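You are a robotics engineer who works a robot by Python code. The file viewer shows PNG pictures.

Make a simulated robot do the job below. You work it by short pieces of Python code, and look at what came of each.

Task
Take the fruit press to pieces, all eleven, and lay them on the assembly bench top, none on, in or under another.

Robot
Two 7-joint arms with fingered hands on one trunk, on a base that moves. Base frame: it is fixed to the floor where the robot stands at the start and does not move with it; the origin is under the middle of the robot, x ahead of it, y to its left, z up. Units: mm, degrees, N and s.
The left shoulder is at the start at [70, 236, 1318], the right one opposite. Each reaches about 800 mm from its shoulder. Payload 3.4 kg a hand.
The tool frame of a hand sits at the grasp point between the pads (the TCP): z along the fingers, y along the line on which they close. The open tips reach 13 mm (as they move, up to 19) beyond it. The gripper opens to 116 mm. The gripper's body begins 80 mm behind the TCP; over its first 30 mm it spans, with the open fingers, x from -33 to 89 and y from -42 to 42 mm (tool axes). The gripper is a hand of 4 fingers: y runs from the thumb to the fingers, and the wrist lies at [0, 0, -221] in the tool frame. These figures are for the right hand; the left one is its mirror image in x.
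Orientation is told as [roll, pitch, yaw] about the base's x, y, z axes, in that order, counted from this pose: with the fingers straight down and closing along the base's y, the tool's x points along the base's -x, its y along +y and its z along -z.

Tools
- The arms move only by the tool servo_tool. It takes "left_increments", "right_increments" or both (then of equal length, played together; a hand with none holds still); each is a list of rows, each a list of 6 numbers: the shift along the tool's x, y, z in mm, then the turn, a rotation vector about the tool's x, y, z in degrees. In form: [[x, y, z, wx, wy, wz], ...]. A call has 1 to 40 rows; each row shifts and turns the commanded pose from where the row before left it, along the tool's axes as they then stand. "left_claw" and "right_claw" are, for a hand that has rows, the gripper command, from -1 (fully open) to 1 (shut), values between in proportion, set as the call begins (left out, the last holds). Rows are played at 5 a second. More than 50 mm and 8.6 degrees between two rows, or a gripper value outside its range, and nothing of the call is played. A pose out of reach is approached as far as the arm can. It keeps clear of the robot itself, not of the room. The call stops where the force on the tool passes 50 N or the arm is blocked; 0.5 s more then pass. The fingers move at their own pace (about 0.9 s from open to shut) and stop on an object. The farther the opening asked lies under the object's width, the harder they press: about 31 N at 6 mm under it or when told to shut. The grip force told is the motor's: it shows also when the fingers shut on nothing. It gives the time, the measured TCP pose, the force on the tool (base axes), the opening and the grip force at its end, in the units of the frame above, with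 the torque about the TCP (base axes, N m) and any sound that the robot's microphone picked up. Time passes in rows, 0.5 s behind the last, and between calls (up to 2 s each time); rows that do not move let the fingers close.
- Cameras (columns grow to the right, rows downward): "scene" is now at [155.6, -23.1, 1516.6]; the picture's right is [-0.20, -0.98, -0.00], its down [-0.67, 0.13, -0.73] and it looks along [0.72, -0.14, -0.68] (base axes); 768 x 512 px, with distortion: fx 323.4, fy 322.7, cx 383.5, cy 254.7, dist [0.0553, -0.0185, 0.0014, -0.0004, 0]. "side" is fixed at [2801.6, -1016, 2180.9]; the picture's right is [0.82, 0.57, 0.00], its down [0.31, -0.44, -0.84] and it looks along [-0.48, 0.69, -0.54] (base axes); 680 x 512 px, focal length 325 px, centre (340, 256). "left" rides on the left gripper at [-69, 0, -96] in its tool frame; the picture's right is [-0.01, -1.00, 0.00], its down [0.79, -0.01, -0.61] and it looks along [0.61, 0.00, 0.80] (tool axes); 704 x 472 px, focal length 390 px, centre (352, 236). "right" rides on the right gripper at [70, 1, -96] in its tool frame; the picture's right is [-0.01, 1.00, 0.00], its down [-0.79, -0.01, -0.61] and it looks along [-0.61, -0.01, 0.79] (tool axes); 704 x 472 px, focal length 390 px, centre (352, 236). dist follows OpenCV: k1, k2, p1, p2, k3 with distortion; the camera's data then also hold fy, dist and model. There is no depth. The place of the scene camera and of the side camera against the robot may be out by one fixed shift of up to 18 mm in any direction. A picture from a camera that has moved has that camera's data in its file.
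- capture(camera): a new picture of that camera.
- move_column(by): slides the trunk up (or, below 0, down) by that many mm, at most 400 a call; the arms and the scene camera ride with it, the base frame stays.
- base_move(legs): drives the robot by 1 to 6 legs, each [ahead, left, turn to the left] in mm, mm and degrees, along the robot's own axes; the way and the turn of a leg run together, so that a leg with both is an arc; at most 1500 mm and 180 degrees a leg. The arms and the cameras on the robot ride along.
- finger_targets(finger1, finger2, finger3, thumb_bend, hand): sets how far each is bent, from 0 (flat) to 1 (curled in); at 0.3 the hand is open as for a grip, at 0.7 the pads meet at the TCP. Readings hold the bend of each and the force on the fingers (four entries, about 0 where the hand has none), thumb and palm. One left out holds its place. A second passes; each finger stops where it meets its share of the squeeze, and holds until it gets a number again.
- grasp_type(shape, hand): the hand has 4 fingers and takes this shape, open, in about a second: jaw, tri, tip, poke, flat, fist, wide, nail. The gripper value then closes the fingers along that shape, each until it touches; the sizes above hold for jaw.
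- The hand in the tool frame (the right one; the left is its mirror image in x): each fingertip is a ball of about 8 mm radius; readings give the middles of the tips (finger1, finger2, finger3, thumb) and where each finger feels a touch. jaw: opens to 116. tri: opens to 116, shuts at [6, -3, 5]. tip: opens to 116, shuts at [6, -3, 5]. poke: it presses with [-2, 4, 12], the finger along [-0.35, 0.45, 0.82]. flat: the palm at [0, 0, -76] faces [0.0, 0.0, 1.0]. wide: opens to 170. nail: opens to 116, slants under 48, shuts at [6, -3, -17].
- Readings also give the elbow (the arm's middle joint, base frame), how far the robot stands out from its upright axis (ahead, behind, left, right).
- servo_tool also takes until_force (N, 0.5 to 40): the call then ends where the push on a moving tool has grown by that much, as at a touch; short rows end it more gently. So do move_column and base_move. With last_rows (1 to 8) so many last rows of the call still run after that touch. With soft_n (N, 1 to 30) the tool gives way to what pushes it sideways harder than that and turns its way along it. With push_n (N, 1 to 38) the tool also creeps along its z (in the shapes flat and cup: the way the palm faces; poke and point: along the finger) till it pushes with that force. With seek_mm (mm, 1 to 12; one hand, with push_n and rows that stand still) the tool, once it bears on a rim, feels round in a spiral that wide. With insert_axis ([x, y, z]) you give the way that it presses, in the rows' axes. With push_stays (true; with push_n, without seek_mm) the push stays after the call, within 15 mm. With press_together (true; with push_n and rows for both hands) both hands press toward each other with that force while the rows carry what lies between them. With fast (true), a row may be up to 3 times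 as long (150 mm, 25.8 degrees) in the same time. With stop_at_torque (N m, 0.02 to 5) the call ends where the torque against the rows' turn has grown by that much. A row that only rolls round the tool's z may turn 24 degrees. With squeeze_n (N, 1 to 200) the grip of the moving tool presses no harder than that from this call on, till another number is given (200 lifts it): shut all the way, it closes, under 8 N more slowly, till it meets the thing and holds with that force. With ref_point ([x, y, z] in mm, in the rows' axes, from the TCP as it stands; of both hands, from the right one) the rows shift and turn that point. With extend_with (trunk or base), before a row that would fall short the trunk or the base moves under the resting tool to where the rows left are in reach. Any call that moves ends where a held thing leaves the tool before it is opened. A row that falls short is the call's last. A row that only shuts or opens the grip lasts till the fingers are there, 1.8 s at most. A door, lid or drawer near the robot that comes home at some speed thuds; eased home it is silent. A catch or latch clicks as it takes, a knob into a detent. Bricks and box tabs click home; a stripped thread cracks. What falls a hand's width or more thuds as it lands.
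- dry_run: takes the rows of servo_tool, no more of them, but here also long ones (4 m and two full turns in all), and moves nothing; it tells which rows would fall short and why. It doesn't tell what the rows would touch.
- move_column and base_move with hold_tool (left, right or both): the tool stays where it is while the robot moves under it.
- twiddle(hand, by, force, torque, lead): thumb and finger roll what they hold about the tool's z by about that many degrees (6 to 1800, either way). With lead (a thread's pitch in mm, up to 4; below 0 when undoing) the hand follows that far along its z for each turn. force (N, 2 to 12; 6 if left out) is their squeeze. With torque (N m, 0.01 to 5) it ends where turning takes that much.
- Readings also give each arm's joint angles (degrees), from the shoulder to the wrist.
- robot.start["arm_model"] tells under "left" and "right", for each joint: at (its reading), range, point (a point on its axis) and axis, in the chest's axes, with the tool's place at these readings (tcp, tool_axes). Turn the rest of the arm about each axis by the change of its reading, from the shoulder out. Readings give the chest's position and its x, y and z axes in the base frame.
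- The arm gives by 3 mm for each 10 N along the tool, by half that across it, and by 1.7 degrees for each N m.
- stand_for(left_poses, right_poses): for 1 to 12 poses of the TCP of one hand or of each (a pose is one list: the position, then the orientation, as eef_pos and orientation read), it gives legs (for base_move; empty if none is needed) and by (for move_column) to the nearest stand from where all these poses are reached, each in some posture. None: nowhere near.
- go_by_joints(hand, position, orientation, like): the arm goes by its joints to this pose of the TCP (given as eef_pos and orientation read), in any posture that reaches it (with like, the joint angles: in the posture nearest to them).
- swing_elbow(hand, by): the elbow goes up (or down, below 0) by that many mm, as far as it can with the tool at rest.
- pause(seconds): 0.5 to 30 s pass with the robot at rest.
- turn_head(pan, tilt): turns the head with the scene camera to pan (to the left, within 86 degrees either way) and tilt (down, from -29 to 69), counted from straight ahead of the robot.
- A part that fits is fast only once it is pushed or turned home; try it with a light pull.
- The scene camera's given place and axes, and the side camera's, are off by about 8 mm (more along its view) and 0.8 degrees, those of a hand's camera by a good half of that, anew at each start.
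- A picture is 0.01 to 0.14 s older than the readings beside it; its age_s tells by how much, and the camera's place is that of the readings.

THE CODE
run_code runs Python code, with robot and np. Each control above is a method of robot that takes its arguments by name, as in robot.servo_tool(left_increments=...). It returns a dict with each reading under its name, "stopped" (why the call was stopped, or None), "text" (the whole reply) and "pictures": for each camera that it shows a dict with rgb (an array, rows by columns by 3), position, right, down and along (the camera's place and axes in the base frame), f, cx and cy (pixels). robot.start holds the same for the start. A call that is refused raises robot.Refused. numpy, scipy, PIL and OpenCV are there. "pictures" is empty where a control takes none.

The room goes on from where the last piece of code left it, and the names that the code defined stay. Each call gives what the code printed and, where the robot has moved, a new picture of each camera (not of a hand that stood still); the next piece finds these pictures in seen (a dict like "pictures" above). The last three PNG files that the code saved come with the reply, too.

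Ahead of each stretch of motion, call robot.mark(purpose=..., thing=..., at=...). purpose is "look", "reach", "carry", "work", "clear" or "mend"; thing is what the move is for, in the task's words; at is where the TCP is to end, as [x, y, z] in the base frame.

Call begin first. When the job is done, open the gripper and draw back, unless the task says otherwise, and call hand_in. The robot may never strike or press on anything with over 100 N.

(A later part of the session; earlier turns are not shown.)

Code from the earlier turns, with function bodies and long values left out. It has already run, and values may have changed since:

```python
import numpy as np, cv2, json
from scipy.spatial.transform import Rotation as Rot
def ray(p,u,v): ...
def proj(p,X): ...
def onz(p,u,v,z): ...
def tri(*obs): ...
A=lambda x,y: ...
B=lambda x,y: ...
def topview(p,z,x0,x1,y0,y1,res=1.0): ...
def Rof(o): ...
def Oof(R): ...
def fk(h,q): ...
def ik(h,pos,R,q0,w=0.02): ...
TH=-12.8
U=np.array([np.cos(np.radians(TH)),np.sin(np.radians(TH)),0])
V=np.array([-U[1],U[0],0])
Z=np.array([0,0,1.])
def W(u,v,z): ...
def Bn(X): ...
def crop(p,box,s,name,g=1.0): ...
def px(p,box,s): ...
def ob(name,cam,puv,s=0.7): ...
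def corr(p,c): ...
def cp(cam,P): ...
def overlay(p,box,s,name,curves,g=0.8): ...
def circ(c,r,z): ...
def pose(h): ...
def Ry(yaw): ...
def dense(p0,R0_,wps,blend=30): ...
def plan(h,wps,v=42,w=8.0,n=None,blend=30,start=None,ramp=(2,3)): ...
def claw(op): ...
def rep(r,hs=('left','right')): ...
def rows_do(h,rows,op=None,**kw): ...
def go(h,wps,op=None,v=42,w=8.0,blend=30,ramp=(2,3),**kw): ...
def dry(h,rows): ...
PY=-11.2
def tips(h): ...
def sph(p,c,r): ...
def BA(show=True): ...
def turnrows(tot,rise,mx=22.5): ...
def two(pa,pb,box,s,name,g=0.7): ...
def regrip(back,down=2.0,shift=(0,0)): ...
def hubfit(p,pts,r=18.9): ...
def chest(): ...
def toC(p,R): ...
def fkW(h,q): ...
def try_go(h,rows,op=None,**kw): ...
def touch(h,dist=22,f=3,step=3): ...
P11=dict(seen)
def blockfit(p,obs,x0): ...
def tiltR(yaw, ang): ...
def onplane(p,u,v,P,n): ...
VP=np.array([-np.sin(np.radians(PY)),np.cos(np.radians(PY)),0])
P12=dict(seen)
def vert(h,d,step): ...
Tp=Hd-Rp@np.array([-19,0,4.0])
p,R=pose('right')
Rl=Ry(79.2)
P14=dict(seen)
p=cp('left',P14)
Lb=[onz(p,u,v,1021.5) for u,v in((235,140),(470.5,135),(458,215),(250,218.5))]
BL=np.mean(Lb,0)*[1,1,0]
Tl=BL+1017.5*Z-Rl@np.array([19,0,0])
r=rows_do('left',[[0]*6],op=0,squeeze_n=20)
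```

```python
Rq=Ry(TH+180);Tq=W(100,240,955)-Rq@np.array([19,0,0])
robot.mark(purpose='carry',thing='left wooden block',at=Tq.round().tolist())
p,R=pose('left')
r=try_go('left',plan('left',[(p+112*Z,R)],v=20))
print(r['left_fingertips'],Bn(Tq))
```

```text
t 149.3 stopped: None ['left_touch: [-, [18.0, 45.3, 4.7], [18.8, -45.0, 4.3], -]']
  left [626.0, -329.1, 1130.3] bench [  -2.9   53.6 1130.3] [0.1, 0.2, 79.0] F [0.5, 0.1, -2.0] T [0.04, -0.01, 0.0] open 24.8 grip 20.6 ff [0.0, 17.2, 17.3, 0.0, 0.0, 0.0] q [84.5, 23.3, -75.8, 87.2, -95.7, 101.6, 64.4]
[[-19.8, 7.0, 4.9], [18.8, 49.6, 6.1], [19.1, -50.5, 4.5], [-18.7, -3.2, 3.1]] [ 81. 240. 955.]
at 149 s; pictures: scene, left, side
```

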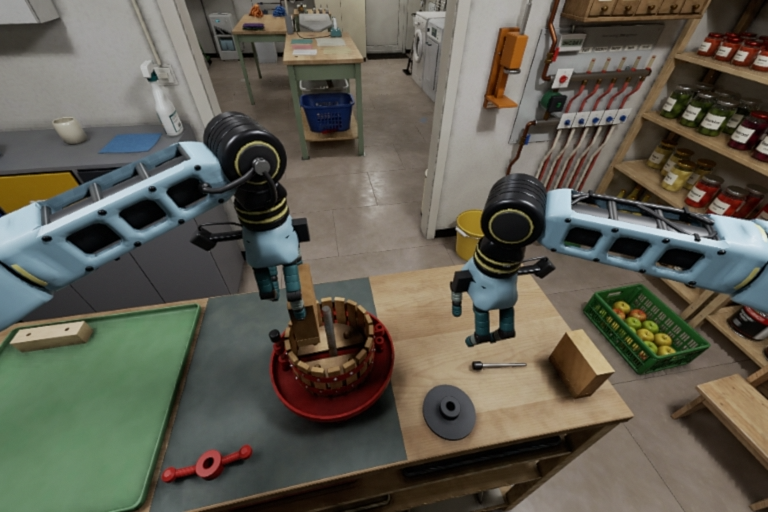

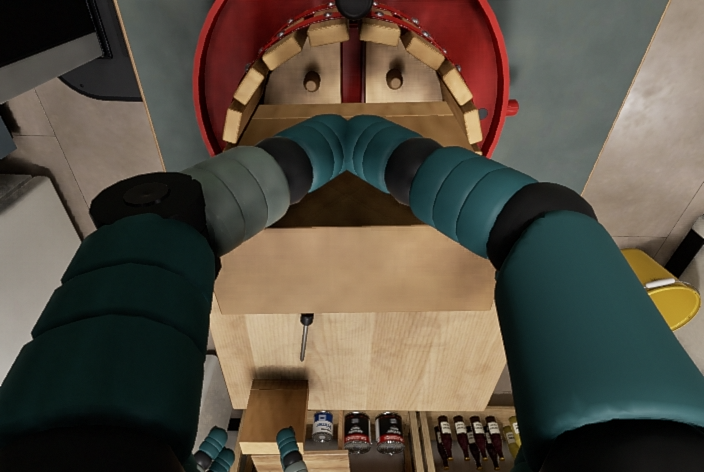

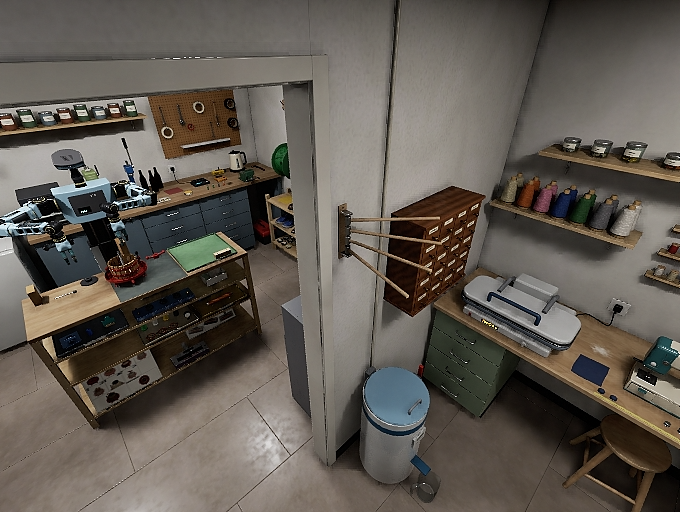

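```python
r=try_go('left',plan('left',[(W(8,120,1134),Ry(88),30),(Tq+150*Z,Ry(140),70),(Tq+12*Z,Rq)],v=36))
r=touch('left',24,2.5)
```

```text
t 154.8 stopped: None ['left_touch: [-, [18.4, 44.4, 4.9], [18.5, -44.9, 4.1], -]']
  left [748.9, -165.6, 965.4] bench [ 80.7 240.2 965.4] [-0.1, 0.1, 167.3] F [0.0, -0.4, -0.9] T [0.0, 0.06, -0.01] open 24.8 grip 20.6 ff [0.0, 17.5, 17.2, 0.1, 0.0, 0.0] q [67.9, 34.0, -76.8, 62.6, -106.6, 81.9, 117.6]
t 156.5 stopped: stopped in row 6 (left hand): the force on the tool changed by as much as was asked; the commanded pose now lies on the row's line, as far along as the tool got ['left_touch: [-, [18.2, 44.6, 4.8], [18.6, -44.6, 3.8], -]']
  left [748.4, -166.7, 955.3] bench [ 80.4 239.1 955.3] [0.1, 0.3, 167.3] F [-0.3, -0.3, 0.6] T [-0.09, -0.02, -0.02] open 24.8 grip 20.2 ff [0.0, 17.3, 17.4, 0.0, 0.1, 0.1] q [67.2, 33.6, -77.0, 61.6, -106.9, 80.6, 117.1]
at 157 s; pictures: scene, left, side
```

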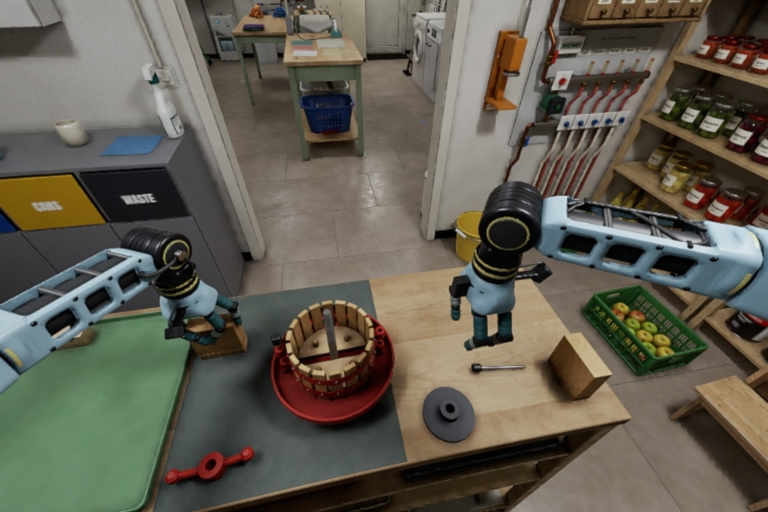

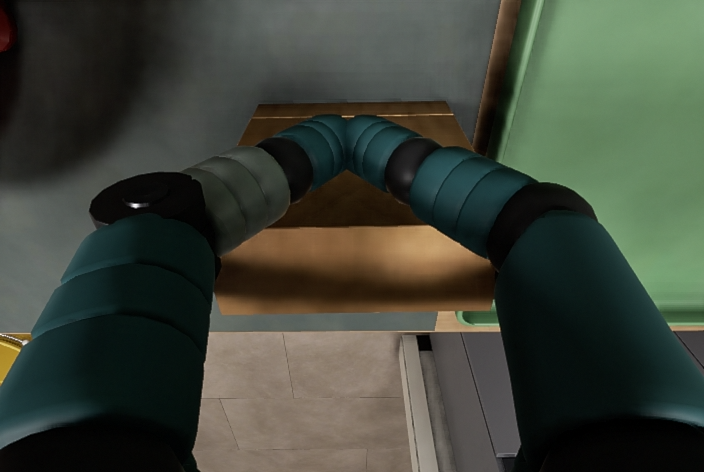

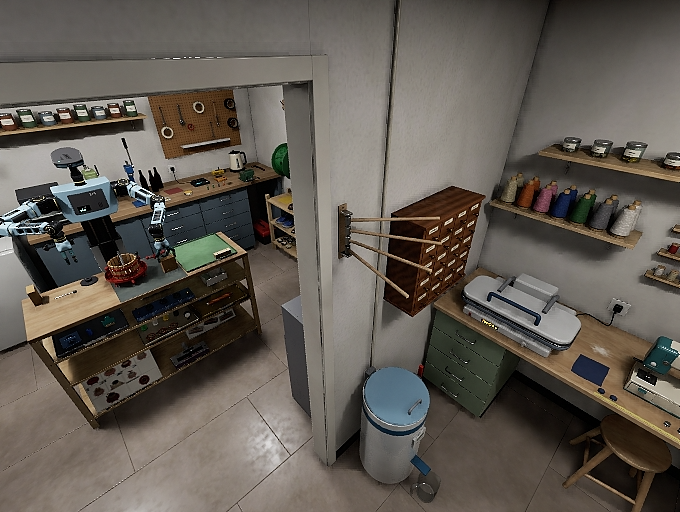

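```python
robot.mark(purpose='clear',thing='left wooden block',at=(Tq+50*Z).round().tolist())
p,R=pose('left')
r=rows_do('left',[[0]*6]*4+plan('left',[(p+48*Z,R)],v=25,ramp=(2,0)),op=116)
RgL=tiltR(PY+90,50);PINL=np.array([634.4,-289.6,1010.5]);TgL=PINL-RgL@np.array([19,0,4.0])
print(RgL[:,2].round(2).tolist(),Bn(TgL))
robot.mark(purpose='reach',thing='left basket pin',at=TgL.round().tolist())
r=try_go('left',plan('left',[(W(35,205,1050),tiltR(125,22),50),(TgL-42*RgL[:,2],RgL)],ramp=(1,3)),op=46)
```

```text
t 159.3 stopped: None []
  left [748.6, -166.5, 1004.8] bench [  80.6  239.3 1004.8] [-0.1, 0.3, 167.3] F [-0.4, 0.4, -0.9] T [0.0, -0.02, -0.02] open 116.0 grip 0.0 ff [0.1, 0.0, 0.0, 0.0, 0.1, 0.0] q [71.2, 35.8, -75.5, 66.2, -105.4, 86.5, 118.8]
[-0.15, -0.75, -0.64] [ -3.9 109.2 998.5]
t 163.2 stopped: None []
  left [643.5, -243.3, 1026.4] bench [  -4.9  141.1 1026.4] [0.0, 50.1, 79.1] F [1.0, 0.3, 0.4] T [0.01, 0.03, 0.03] open 45.1 grip 0.1 ff [0.0, 0.1, 0.1, 0.0, 0.0, 0.0] q [48.6, 55.1, -60.9, 88.9, -64.3, 62.1, 15.5]
at 163 s; pictures: scene, left, side
```

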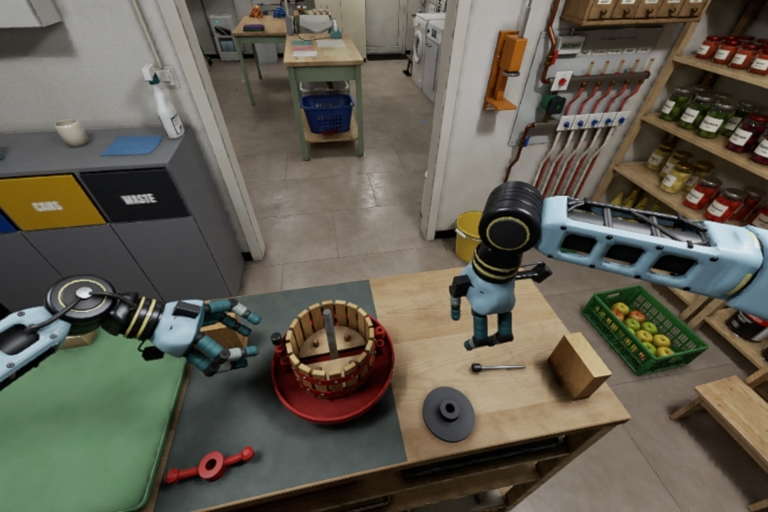

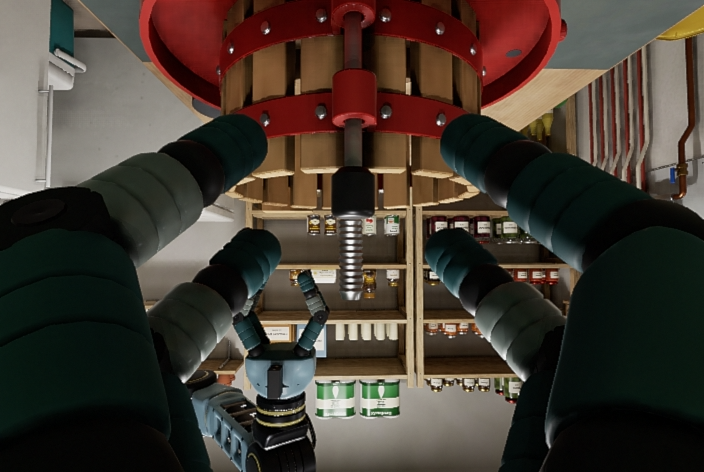

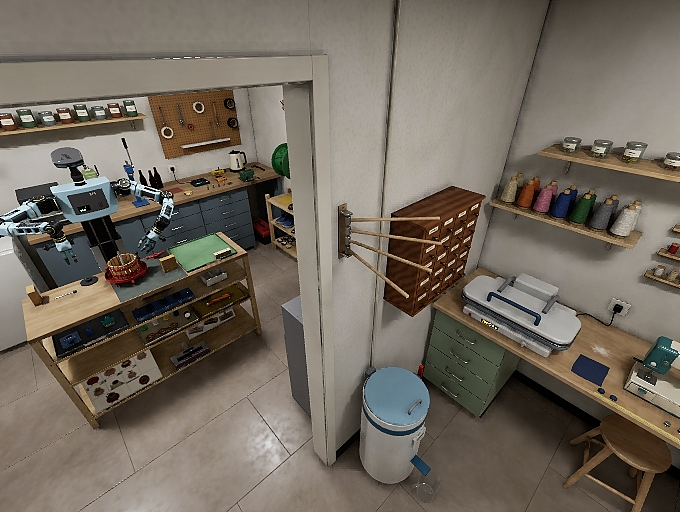

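```python
P15=dict(seen);p=cp('left',P15)
for n,(u,v),off in (('head top',(354,214),0),('head bot',(354,167),7),('head L',(333,192),0),('head R',(375,192),0),('k top',(354,114),9),('k bot',(354,69),9),('spindle top',(351,300),-94.5)):
    print(n,onplane(p,u,v,PINL+off*VP,VP))
crop(P15['left'],(220,0,490,310),3.4,'a.png',0.6)
m=(onplane(p,333,192,PINL,VP)+onplane(p,375,192,PINL,VP))/2
print(m)
if np.linalg.norm(m-PINL)<3.5:
    PINL=(m+PINL)/2;TgL=PINL-RgL@np.array([19,0,4.0])
    r=try_go('left',plan('left',[(TgL,RgL)],v=16),op=38)
    r=rows_do('left',[[0]*6],op=0,squeeze_n=20)
    print(r['left_fingertips'])
```

```text
head top [ 634.7 -289.7 1021.8]
head bot [ 635.8 -282.8 1004.4]
head L [ 626.4 -288.  1013. ]
head R [ 642.9 -291.3 1012.9]
k top [ 636.1 -280.8  984.5]
k bot [ 636.1 -280.8  967. ]
spindle top [ 616.1 -382.3 1067.5]
[ 634.6 -289.6 1013. ]
t 164.8 stopped: None []
  left [637.2, -274.9, 999.6] bench [ -4.  108.9 999.6] [0.2, 50.2, 78.7] F [-1.2, 0.6, -0.4] T [-0.03, 0.03, -0.03] open 38.3 grip 0.0 ff [0.0, 0.0, 0.1, 0.1, 0.0, 0.0] q [47.6, 50.0, -63.1, 87.0, -67.3, 58.8, 16.1]
t 167.0 stopped: None ['left_touch: [-, [17.9, 8.0, 3.0], [18.5, -9.1, 2.7], -]']
  left [637.2, -274.8, 999.5] bench [ -4.1 109.  999.5] [0.2, 50.2, 78.7] F [1.5, -0.6, -0.3] T [-0.01, -0.01, -0.03] open 2.4 grip 20.4 ff [0.0, 15.9, 16.0, 0.0, 0.0, 0.0] q [47.6, 50.0, -63.1, 87.0, -67.4, 58.8, 16.1]
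[[-17.9, 7.2, 4.0], [18.9, 13.5, 4.9], [19.5, -13.6, 4.3], [-19.0, -3.2, 3.3]]
at 167 s; pictures: scene, left, side, a.png
```

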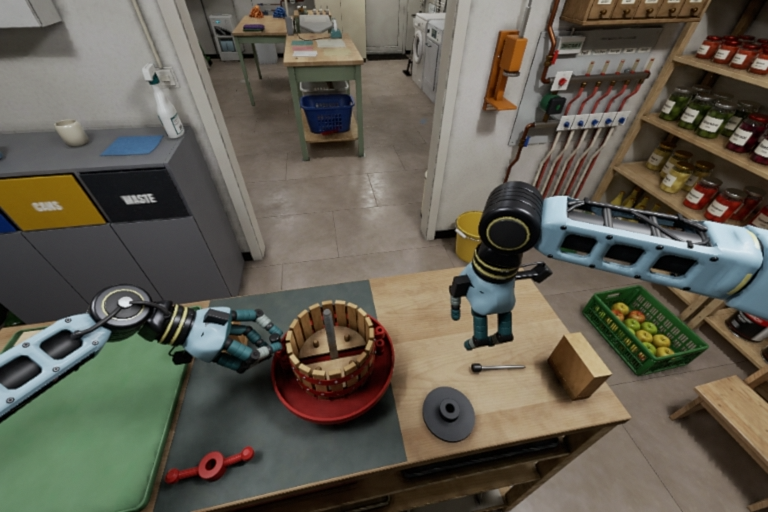

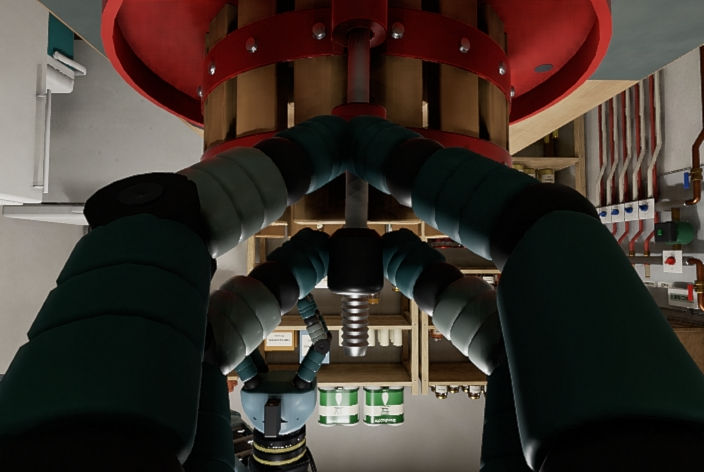

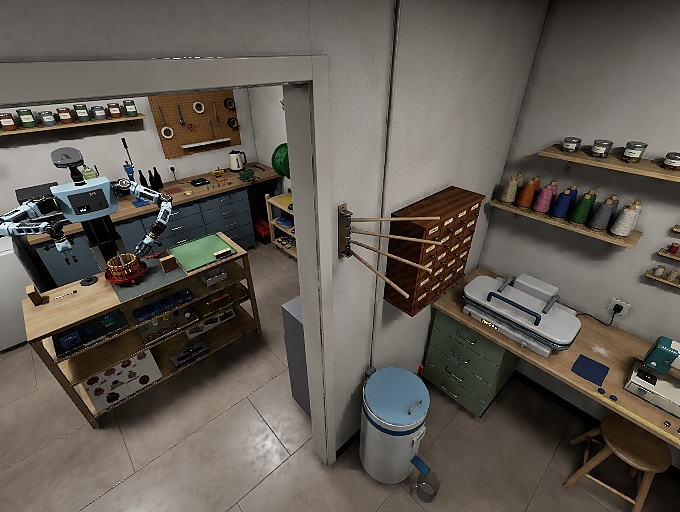

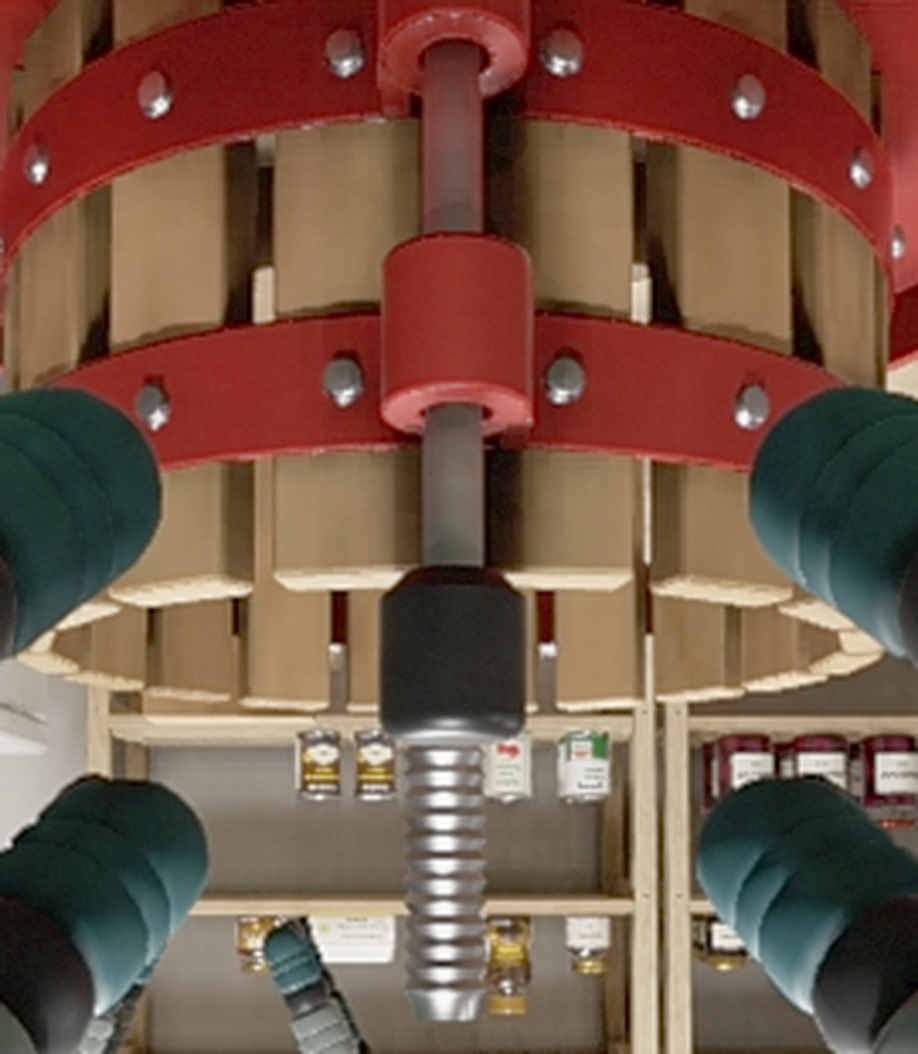

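```python
robot.mark(purpose='work',thing='left basket pin',at=(TgL+102*Z).round().tolist())
r=try_go('left',vert('left',20,5),until_force=12)
if r['stopped'] is None and r['left_wrist_force'][2]>-5:
    p,R=pose('left')
    r=try_go('left',plan('left',[(TgL+103*Z,RgL)],v=14))
print(r['left_fingertips'])
RpL=tiltR(TH,-36);HdL=W(-66,174,861+9);TpL=HdL-RpL@np.array([19,0,4.0])
print('pin dir',(RpL@RgL.T@(-Z)).round(2).tolist(),Bn(TpL))
rowsL=plan('left',[(W(-25,165,1100),tiltR(58,28),40),(TpL+110*Z+8*V,tiltR(0,-26),60),(TpL+13*Z,RpL)])
print(len(rowsL),robot.dry_run(left_increments=rowsL)['text'])
p,R=pose('left')
for row in rowsL:
    p=p+R@row[:3];R=R@Rot.from_rotvec(row[3:],degrees=True).as_matrix()
    hd=p+R@[19,0,4];print(Bn(p),'tip',Bn(hd+113*(R@RgL.T@(-Z))),'cam',Bn(p+R@[-75,0,-96]),'wrist',Bn(p+R@[0,0,-221]))
```

```text
t 168.4 stopped: None ['left_touch: [-, [18.1, 7.5, 3.0], [17.8, -8.5, 3.2], -]']
  left [636.9, -274.4, 1016.9] bench [  -4.4  109.3 1016.9] [0.2, 50.2, 78.7] F [0.7, -0.1, -0.1] T [0.02, 0.03, 0.0] open 2.5 grip 20.1 ff [0.0, 17.2, 17.2, 0.0, 0.0, 0.0] q [49.0, 51.4, -62.5, 89.1, -67.2, 59.8, 18.3]
t 170.6 stopped: None ['left_touch: [-, [18.3, 7.7, 3.4], [17.9, -8.6, 3.3], -]']
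  left [637.7, -274.4, 1104.3] bench [  -3.7  109.5 1104.3] [0.1, 49.9, 78.9] F [0.3, -0.4, -0.5] T [0.02, 0.01, 0.01] open 2.5 grip 20.1 ff [0.0, 17.2, 17.1, 0.0, 0.0, 0.1] q [58.5, 55.6, -62.0, 96.3, -64.7, 64.4, 28.4]
[[-17.9, 7.2, 4.0], [18.9, 13.5, 4.9], [19.5, -13.6, 4.3], [-19.0, -3.2, 3.3]]
pin dir [0.97, -0.22, -0.07] [-53.  174.  884.4]
18 every row is in reach
left fingertips at the last pose, as now bent (base frame): [[623.0, -198.0, 905.0], [594.0, -186.0, 883.0], [588.0, -212.0, 883.0], [620.0, -208.0, 906.0]]
[  -5.9  115.4 1103.8] tip [  -5.4  104.3 1002.3] cam [  -4.8  236.8 1113.2] wrist [  -5.2  278.6 1252.8]
[ -10.4  127.1 1102.9] tip [  -9.2  124.1 1000.8] cam [  -0.3  247.  1122. ] wrist [   0.3  277.4 1264.6]
[ -16.   141.6 1101.6] tip [-13.  148.7 999.7] cam [   4.8  257.5 1132.7] wrist [   5.3  273.5 1277.6]
[ -22.   154.5 1095.9] tip [-16.2 171.3 995.3] cam [   9.   264.2 1138.7] wrist [   8.1  265.7 1284.5]
[ -26.7  162.5 1087.1] tip [-15.  187.1 988.6] cam [  12.3  264.7 1140.6] wrist [   5.1  253.8 1285.8]
[ -29.3  165.9 1080.7] tip [ -7.7 195.5 985.3] cam [  14.8  260.2 1143.9] wrist [  -4.7  240.9 1287.1]
[ -32.   168.7 1072.8] tip [ -0.4 202.  981.5] cam [  15.6  254.1 1145.5] wrist [ -16.7  227.8 1285.2]
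[ -34.8  170.9 1063.1] tip [  6.8 206.7 976.9] cam [  14.7  246.5 1144.9] wrist [ -30.6  214.7 1279.7]
[ -37.6  172.7 1052.4] tip [ 13.7 209.6 972.1] cam [  12.2  237.7 1142.5] wrist [ -46.3  202.1 1271.2]
[ -40.4  174.4 1041.6] tip [ 20.1 211.1 967.9] cam [   8.   228.4 1139.4] wrist [ -63.4  190.6 1260.8]
[ -43.   175.8 1030.8] tip [ 26.2 211.  964.5] cam [   2.5  218.6 1135.5] wrist [ -81.4  180.4 1248.4]
[ -45.3  177.1 1020.2] tip [ 31.9 209.4 961.6] cam [  -4.3  208.5 1130.6] wrist [ -99.9  171.5 1234.3]
[ -47.3  178.  1009.7] tip [ 36.9 206.3 959.2] cam [ -12.3  198.2 1124.6] wrist [-118.6  164.3 1218.4]
[-48.9 178.7 999.2] tip [ 41.2 201.8 957. ] cam [ -21.3  188.1 1117.5] wrist [-137.3  158.9 1200.8]
[-52.2 179.2 968.7] tip [ 42.6 194.7 933.9] cam [ -32.8  182.9 1088.9] wrist [-157.   162.6 1162.6]
[-53.  176.9 933. ] tip [ 44.8 184.8 904.4] cam [ -41.   178.5 1054.3] wrist [-170.8  168.1 1119.8]
[-53.  175.  909.3] tip [ 46.2 177.6 884.9] cam [ -46.2  175.4 1030.9] wrist [-179.   171.9 1090.8]
[-53.  174.  897.4] tip [ 46.7 174.  875.1] cam [ -48.7  174.  1019.2] wrist [-182.9  174.  1076.2]
at 171 s; pictures: scene, left, side
```

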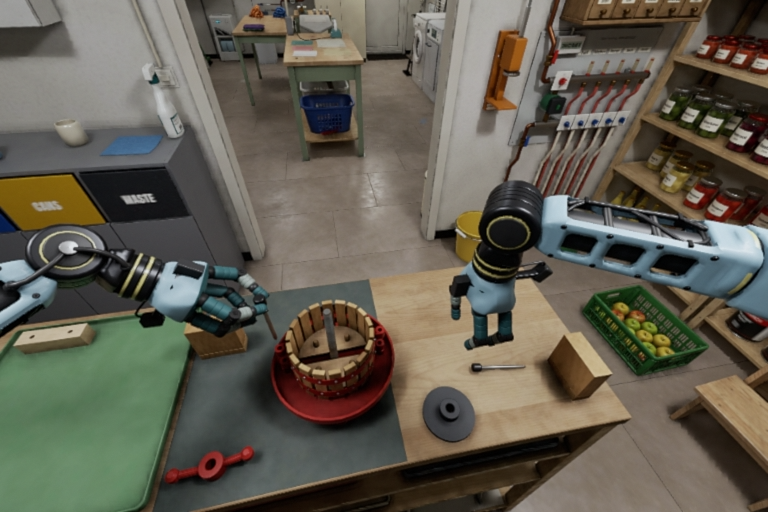

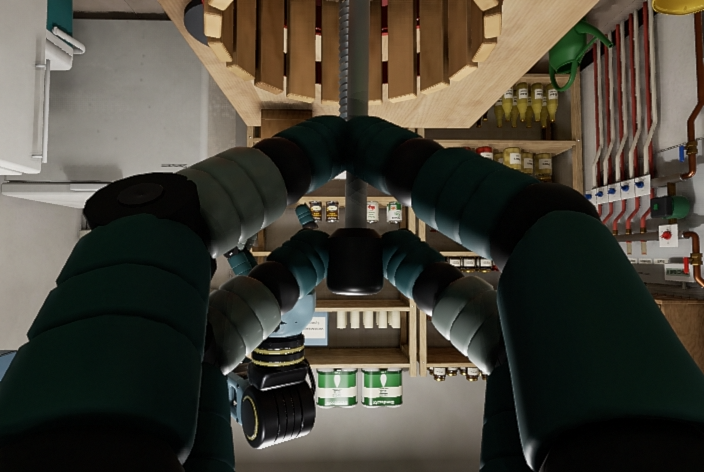

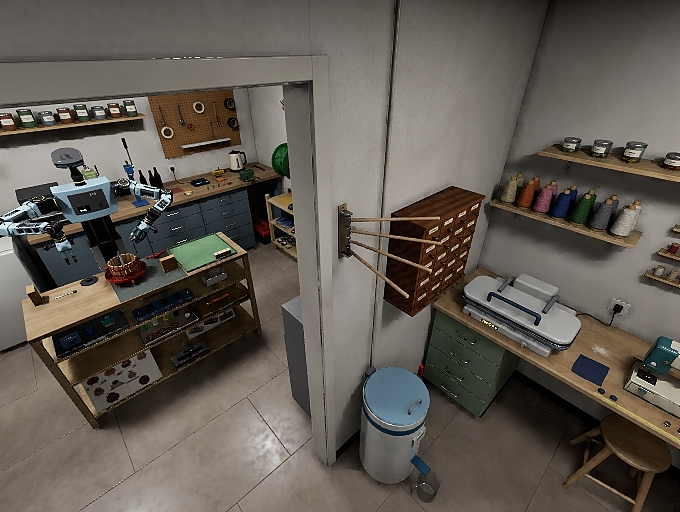

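```python
robot.mark(purpose='carry',thing='left basket pin',at=TpL.round().tolist())
r=rows_do('left',rowsL)
r=touch('left',20,3,step=2.5)
print(r['left_fingertips'])
if r['stopped'] and r['left_eef_pos'][2]<891:
    robot.mark(purpose='clear',thing='left basket pin',at=(TpL+40*Z).round().tolist())
    r=rows_do('left',[[0]*6]*2+vert('left',3,1.5),op=30)
```

```text
t 175.5 stopped: None ['left_touch: [-, [18.0, 7.9, 2.9], [18.5, -8.6, 3.2], -]']
  left [603.4, -202.1, 896.1] bench [-53.1 172.4 896.1] [-0.1, -35.6, -12.6] F [-0.4, 0.4, 0.3] T [0.01, 0.01, 0.01] open 2.5 grip 20.2 ff [0.1, 16.8, 16.8, 0.0, 0.1, 0.0] q [94.2, 34.1, -146.7, 117.5, -164.3, 55.0, 36.2]
t 176.7 stopped: None ['left_touch: [-, [18.3, 8.0, 3.1], [18.4, -9.5, 3.1], -]', 'left hand out of reach, approached as far as the arm can: row 4 (row 4: joint 3, 5 at its end (1 is at the shoulder); short by 4.0 mm and 1.0 degrees)']
  left [604.6, -204.2, 890.1] bench [-51.5 170.6 890.1] [0.6, -35.2, -12.5] F [0.9, -0.2, -0.5] T [0.01, -0.04, 0.0] open 2.5 grip 20.5 ff [0.0, 16.8, 16.7, 0.1, 0.1, 0.0] q [92.9, 33.4, -146.4, 116.2, -163.9, 55.1, 36.0]
[[-17.9, 7.2, 4.0], [18.9, 13.5, 4.9], [19.5, -13.6, 4.3], [-19.0, -3.2, 3.3]]
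at 177 s; pictures: scene, left, side
```

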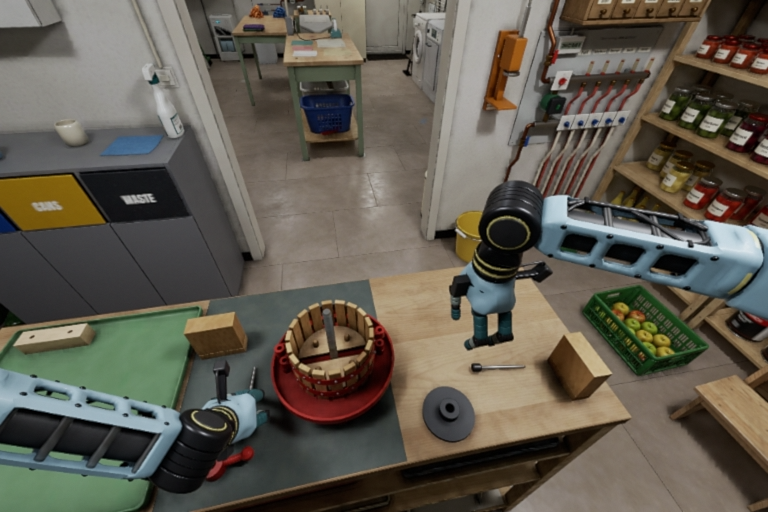

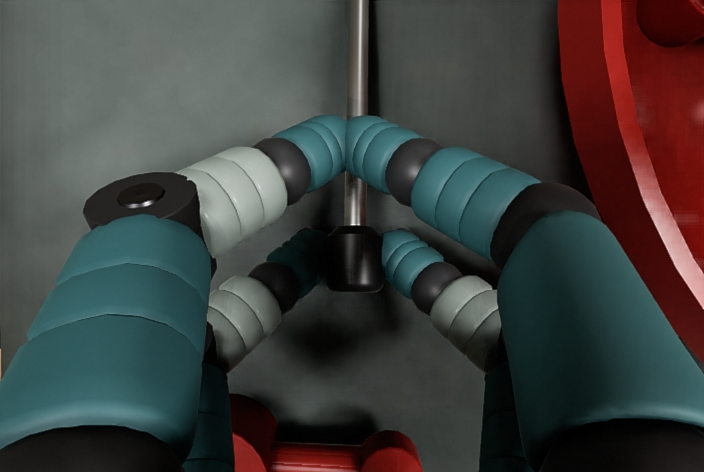

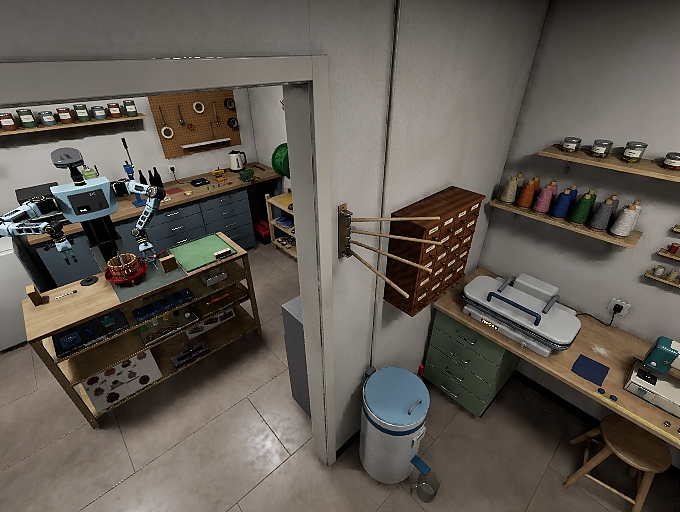

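```python
p,R=pose('left')
for name,ax,a in (('yaw+',Z,5),('yaw-',Z,-5),('roll+',U,3),('roll-',U,-3)):
    Rn=Rot.from_rotvec(ax*a,degrees=True).as_matrix()@R
    rows=plan('left',[(p-1*Z,Rn,0),(p-10*Z,Rn)],v=2.5,w=3,ramp=(0,0))
    print(name,len(rows),robot.dry_run(left_increments=rows)['text'][:170])
```

```text
yaw+ 6 every row is in reach
left fingertips at the last pose, as now bent (base frame): [[624.0, -199.0, 888.0], [594.0, -189.0, 867.0], [590.0, -215.0, 866.0], [622.0, -209.0,
yaw- 6 every row is in reach
left fingertips at the last pose, as now bent (base frame): [[624.0, -202.0, 888.0], [596.0, -187.0, 867.0], [588.0, -213.0, 866.0], [621.0, -211.0,
roll+ 5 every row is in reach
left fingertips at the last pose, as now bent (base frame): [[624.0, -201.0, 889.0], [595.0, -187.0, 867.0], [590.0, -213.0, 866.0], [621.0, -210.0,
roll- 5 every row is in reach
left fingertips at the last pose, as now bent (base frame): [[624.0, -200.0, 888.0], [595.0, -189.0, 866.0], [589.0, -215.0, 867.0], [622.0, -210.0,
at 177 s; pictures: scene, side
```

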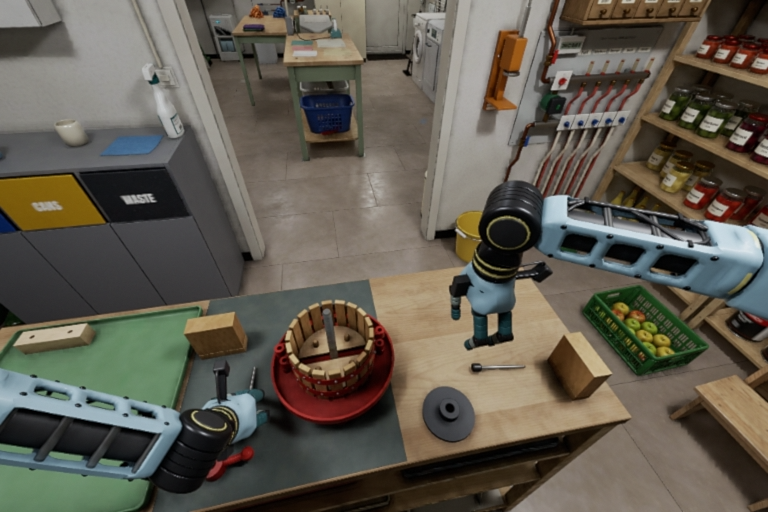

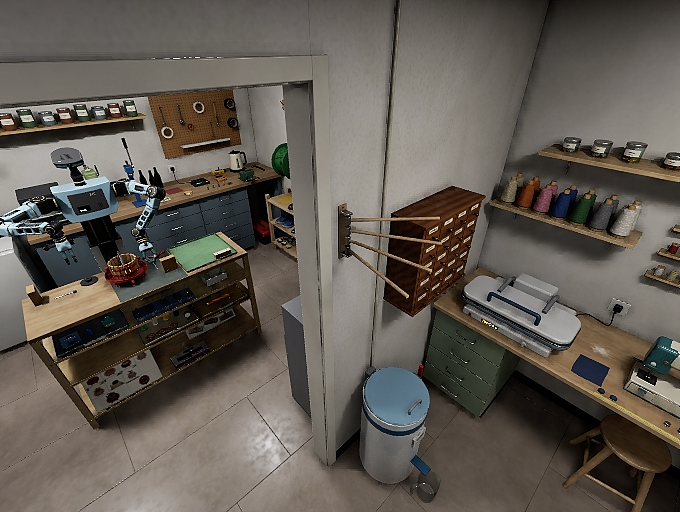

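```python
r=rep(robot.move_column(by=-9,until_force=3),('left',))
```

```text
t 178.2 stopped: the force on the tool changed by as much as was asked; the commanded pose is now the measured one ['left_touch: [-, [18.2, 8.6, 2.7], [18.1, -8.6, 4.4], -]']
  left [604.5, -203.6, 883.3] bench [-51.7 171.2 883.3] [0.6, -35.2, -12.5] F [0.3, -0.1, -0.2] T [0.01, 0.01, 0.01] open 2.5 grip 20.1 ff [0.0, 17.2, 17.0, 0.0, 0.0, 0.0] q [93.2, 33.4, -146.5, 116.4, -163.8, 55.1, 36.0]
at 178 s; pictures: scene, right, left, side
```

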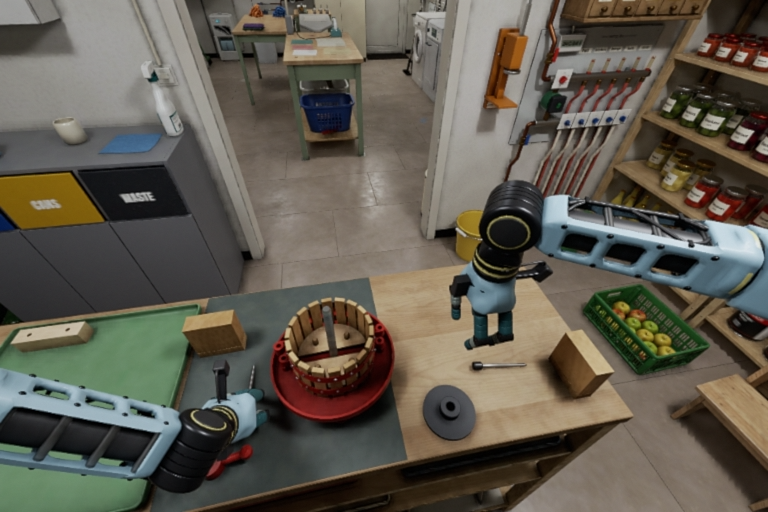

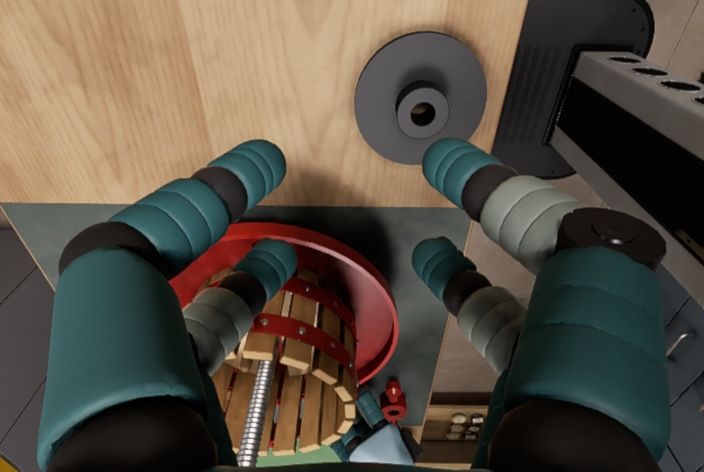

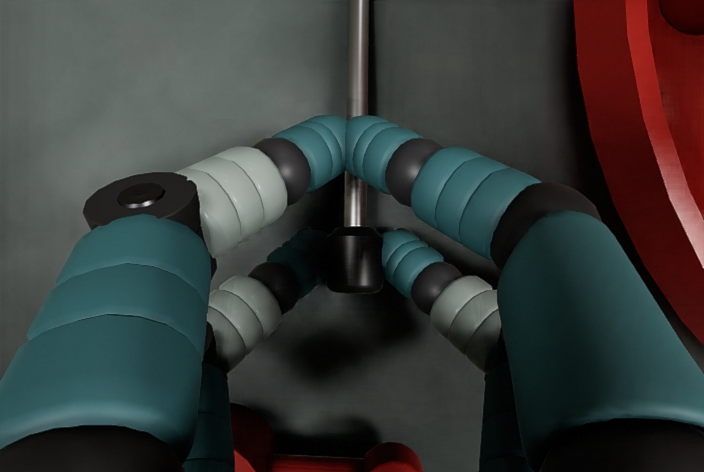

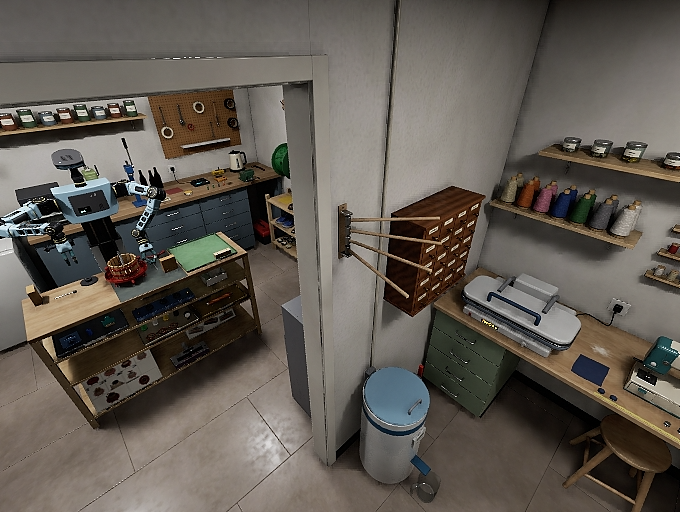

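```python
robot.mark(purpose='clear',thing='left basket pin',at=W(-55,215,1060).round().tolist())
p,R=pose('left')
r=try_go('left',[[0]*6]*2+vert('left',3,1.5)+plan('left',[(p+42*Z,R,25),(W(-55,215,1057),Ry(45))]),op=32)
c=robot.capture(camera='scene')['pictures']['scene']
crop(c,(262,285,402,430),7,'a.png',0.65)
```

```text
t 182.5 stopped: None []
  left [609.6, -159.5, 1061.4] bench [ -56.5  215.3 1061.4] [-0.1, -0.1, 44.7] F [1.1, 0.7, -0.9] T [-0.03, -0.01, 0.0] open 31.6 grip 0.1 ff [0.0, 0.0, 0.1, 0.1, 0.0, 0.1] q [101.2, 56.9, -109.1, 111.8, -88.1, 78.6, 21.0]
at 182 s; pictures: scene, left, side, a.png
```

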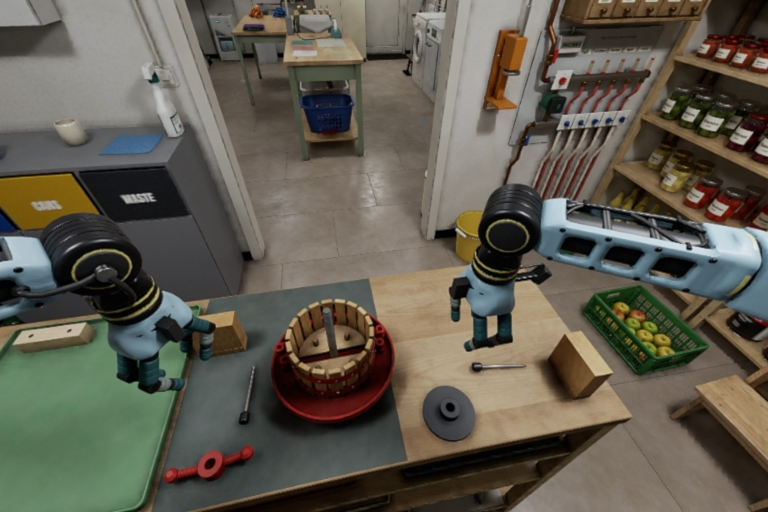

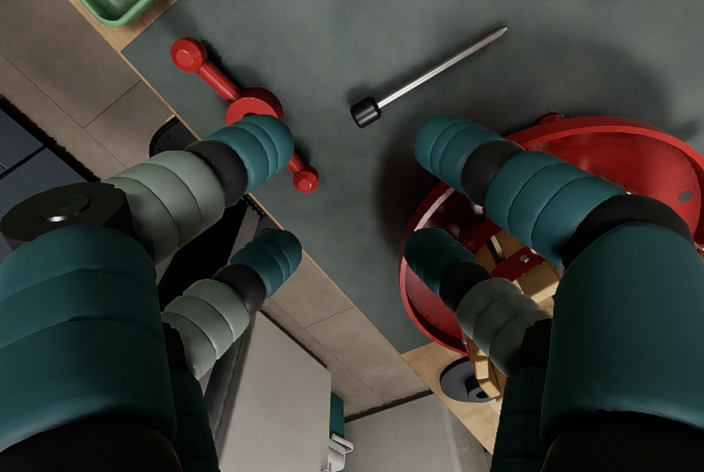

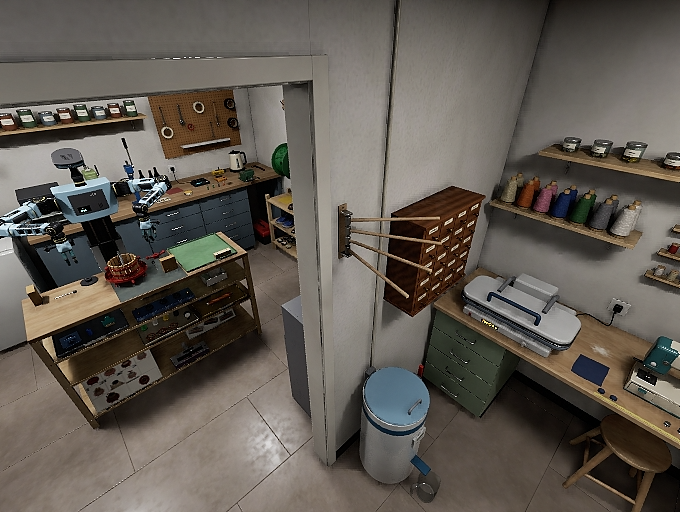

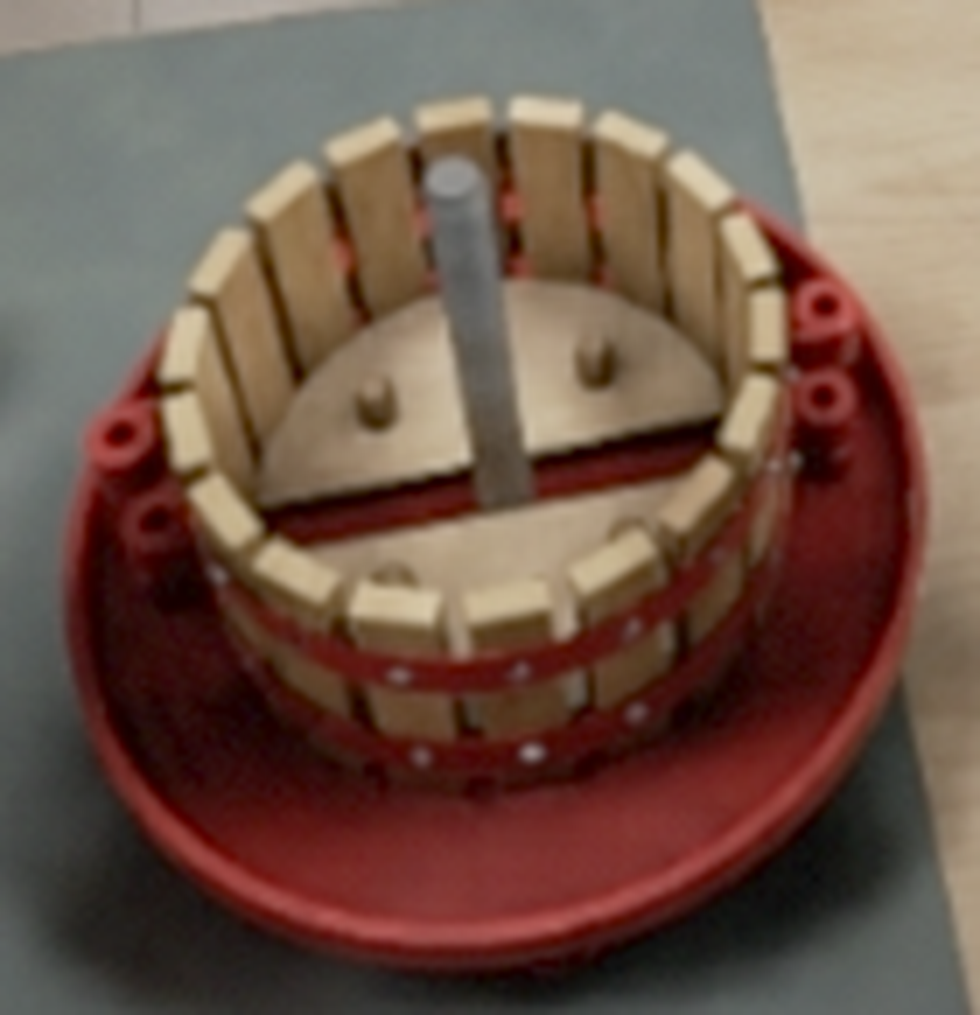

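```python
P16=dict(seen)
crop(P11['right'],(250,0,460,110),6,'a.png',0.4)
crop(P12['right'],(200,0,510,200),4,'b.png',0.4)
acc=np.mean([robot.capture(camera='scene')['pictures']['scene']['rgb'].astype(float) for _ in range(8)],0)
q=dict(P16['scene']);q['rgb']=acc
crop(q,(285,310,385,405),10,'c.png',0.45)
```

```text
at 182 s; pictures: a.png, b.png, c.png
```

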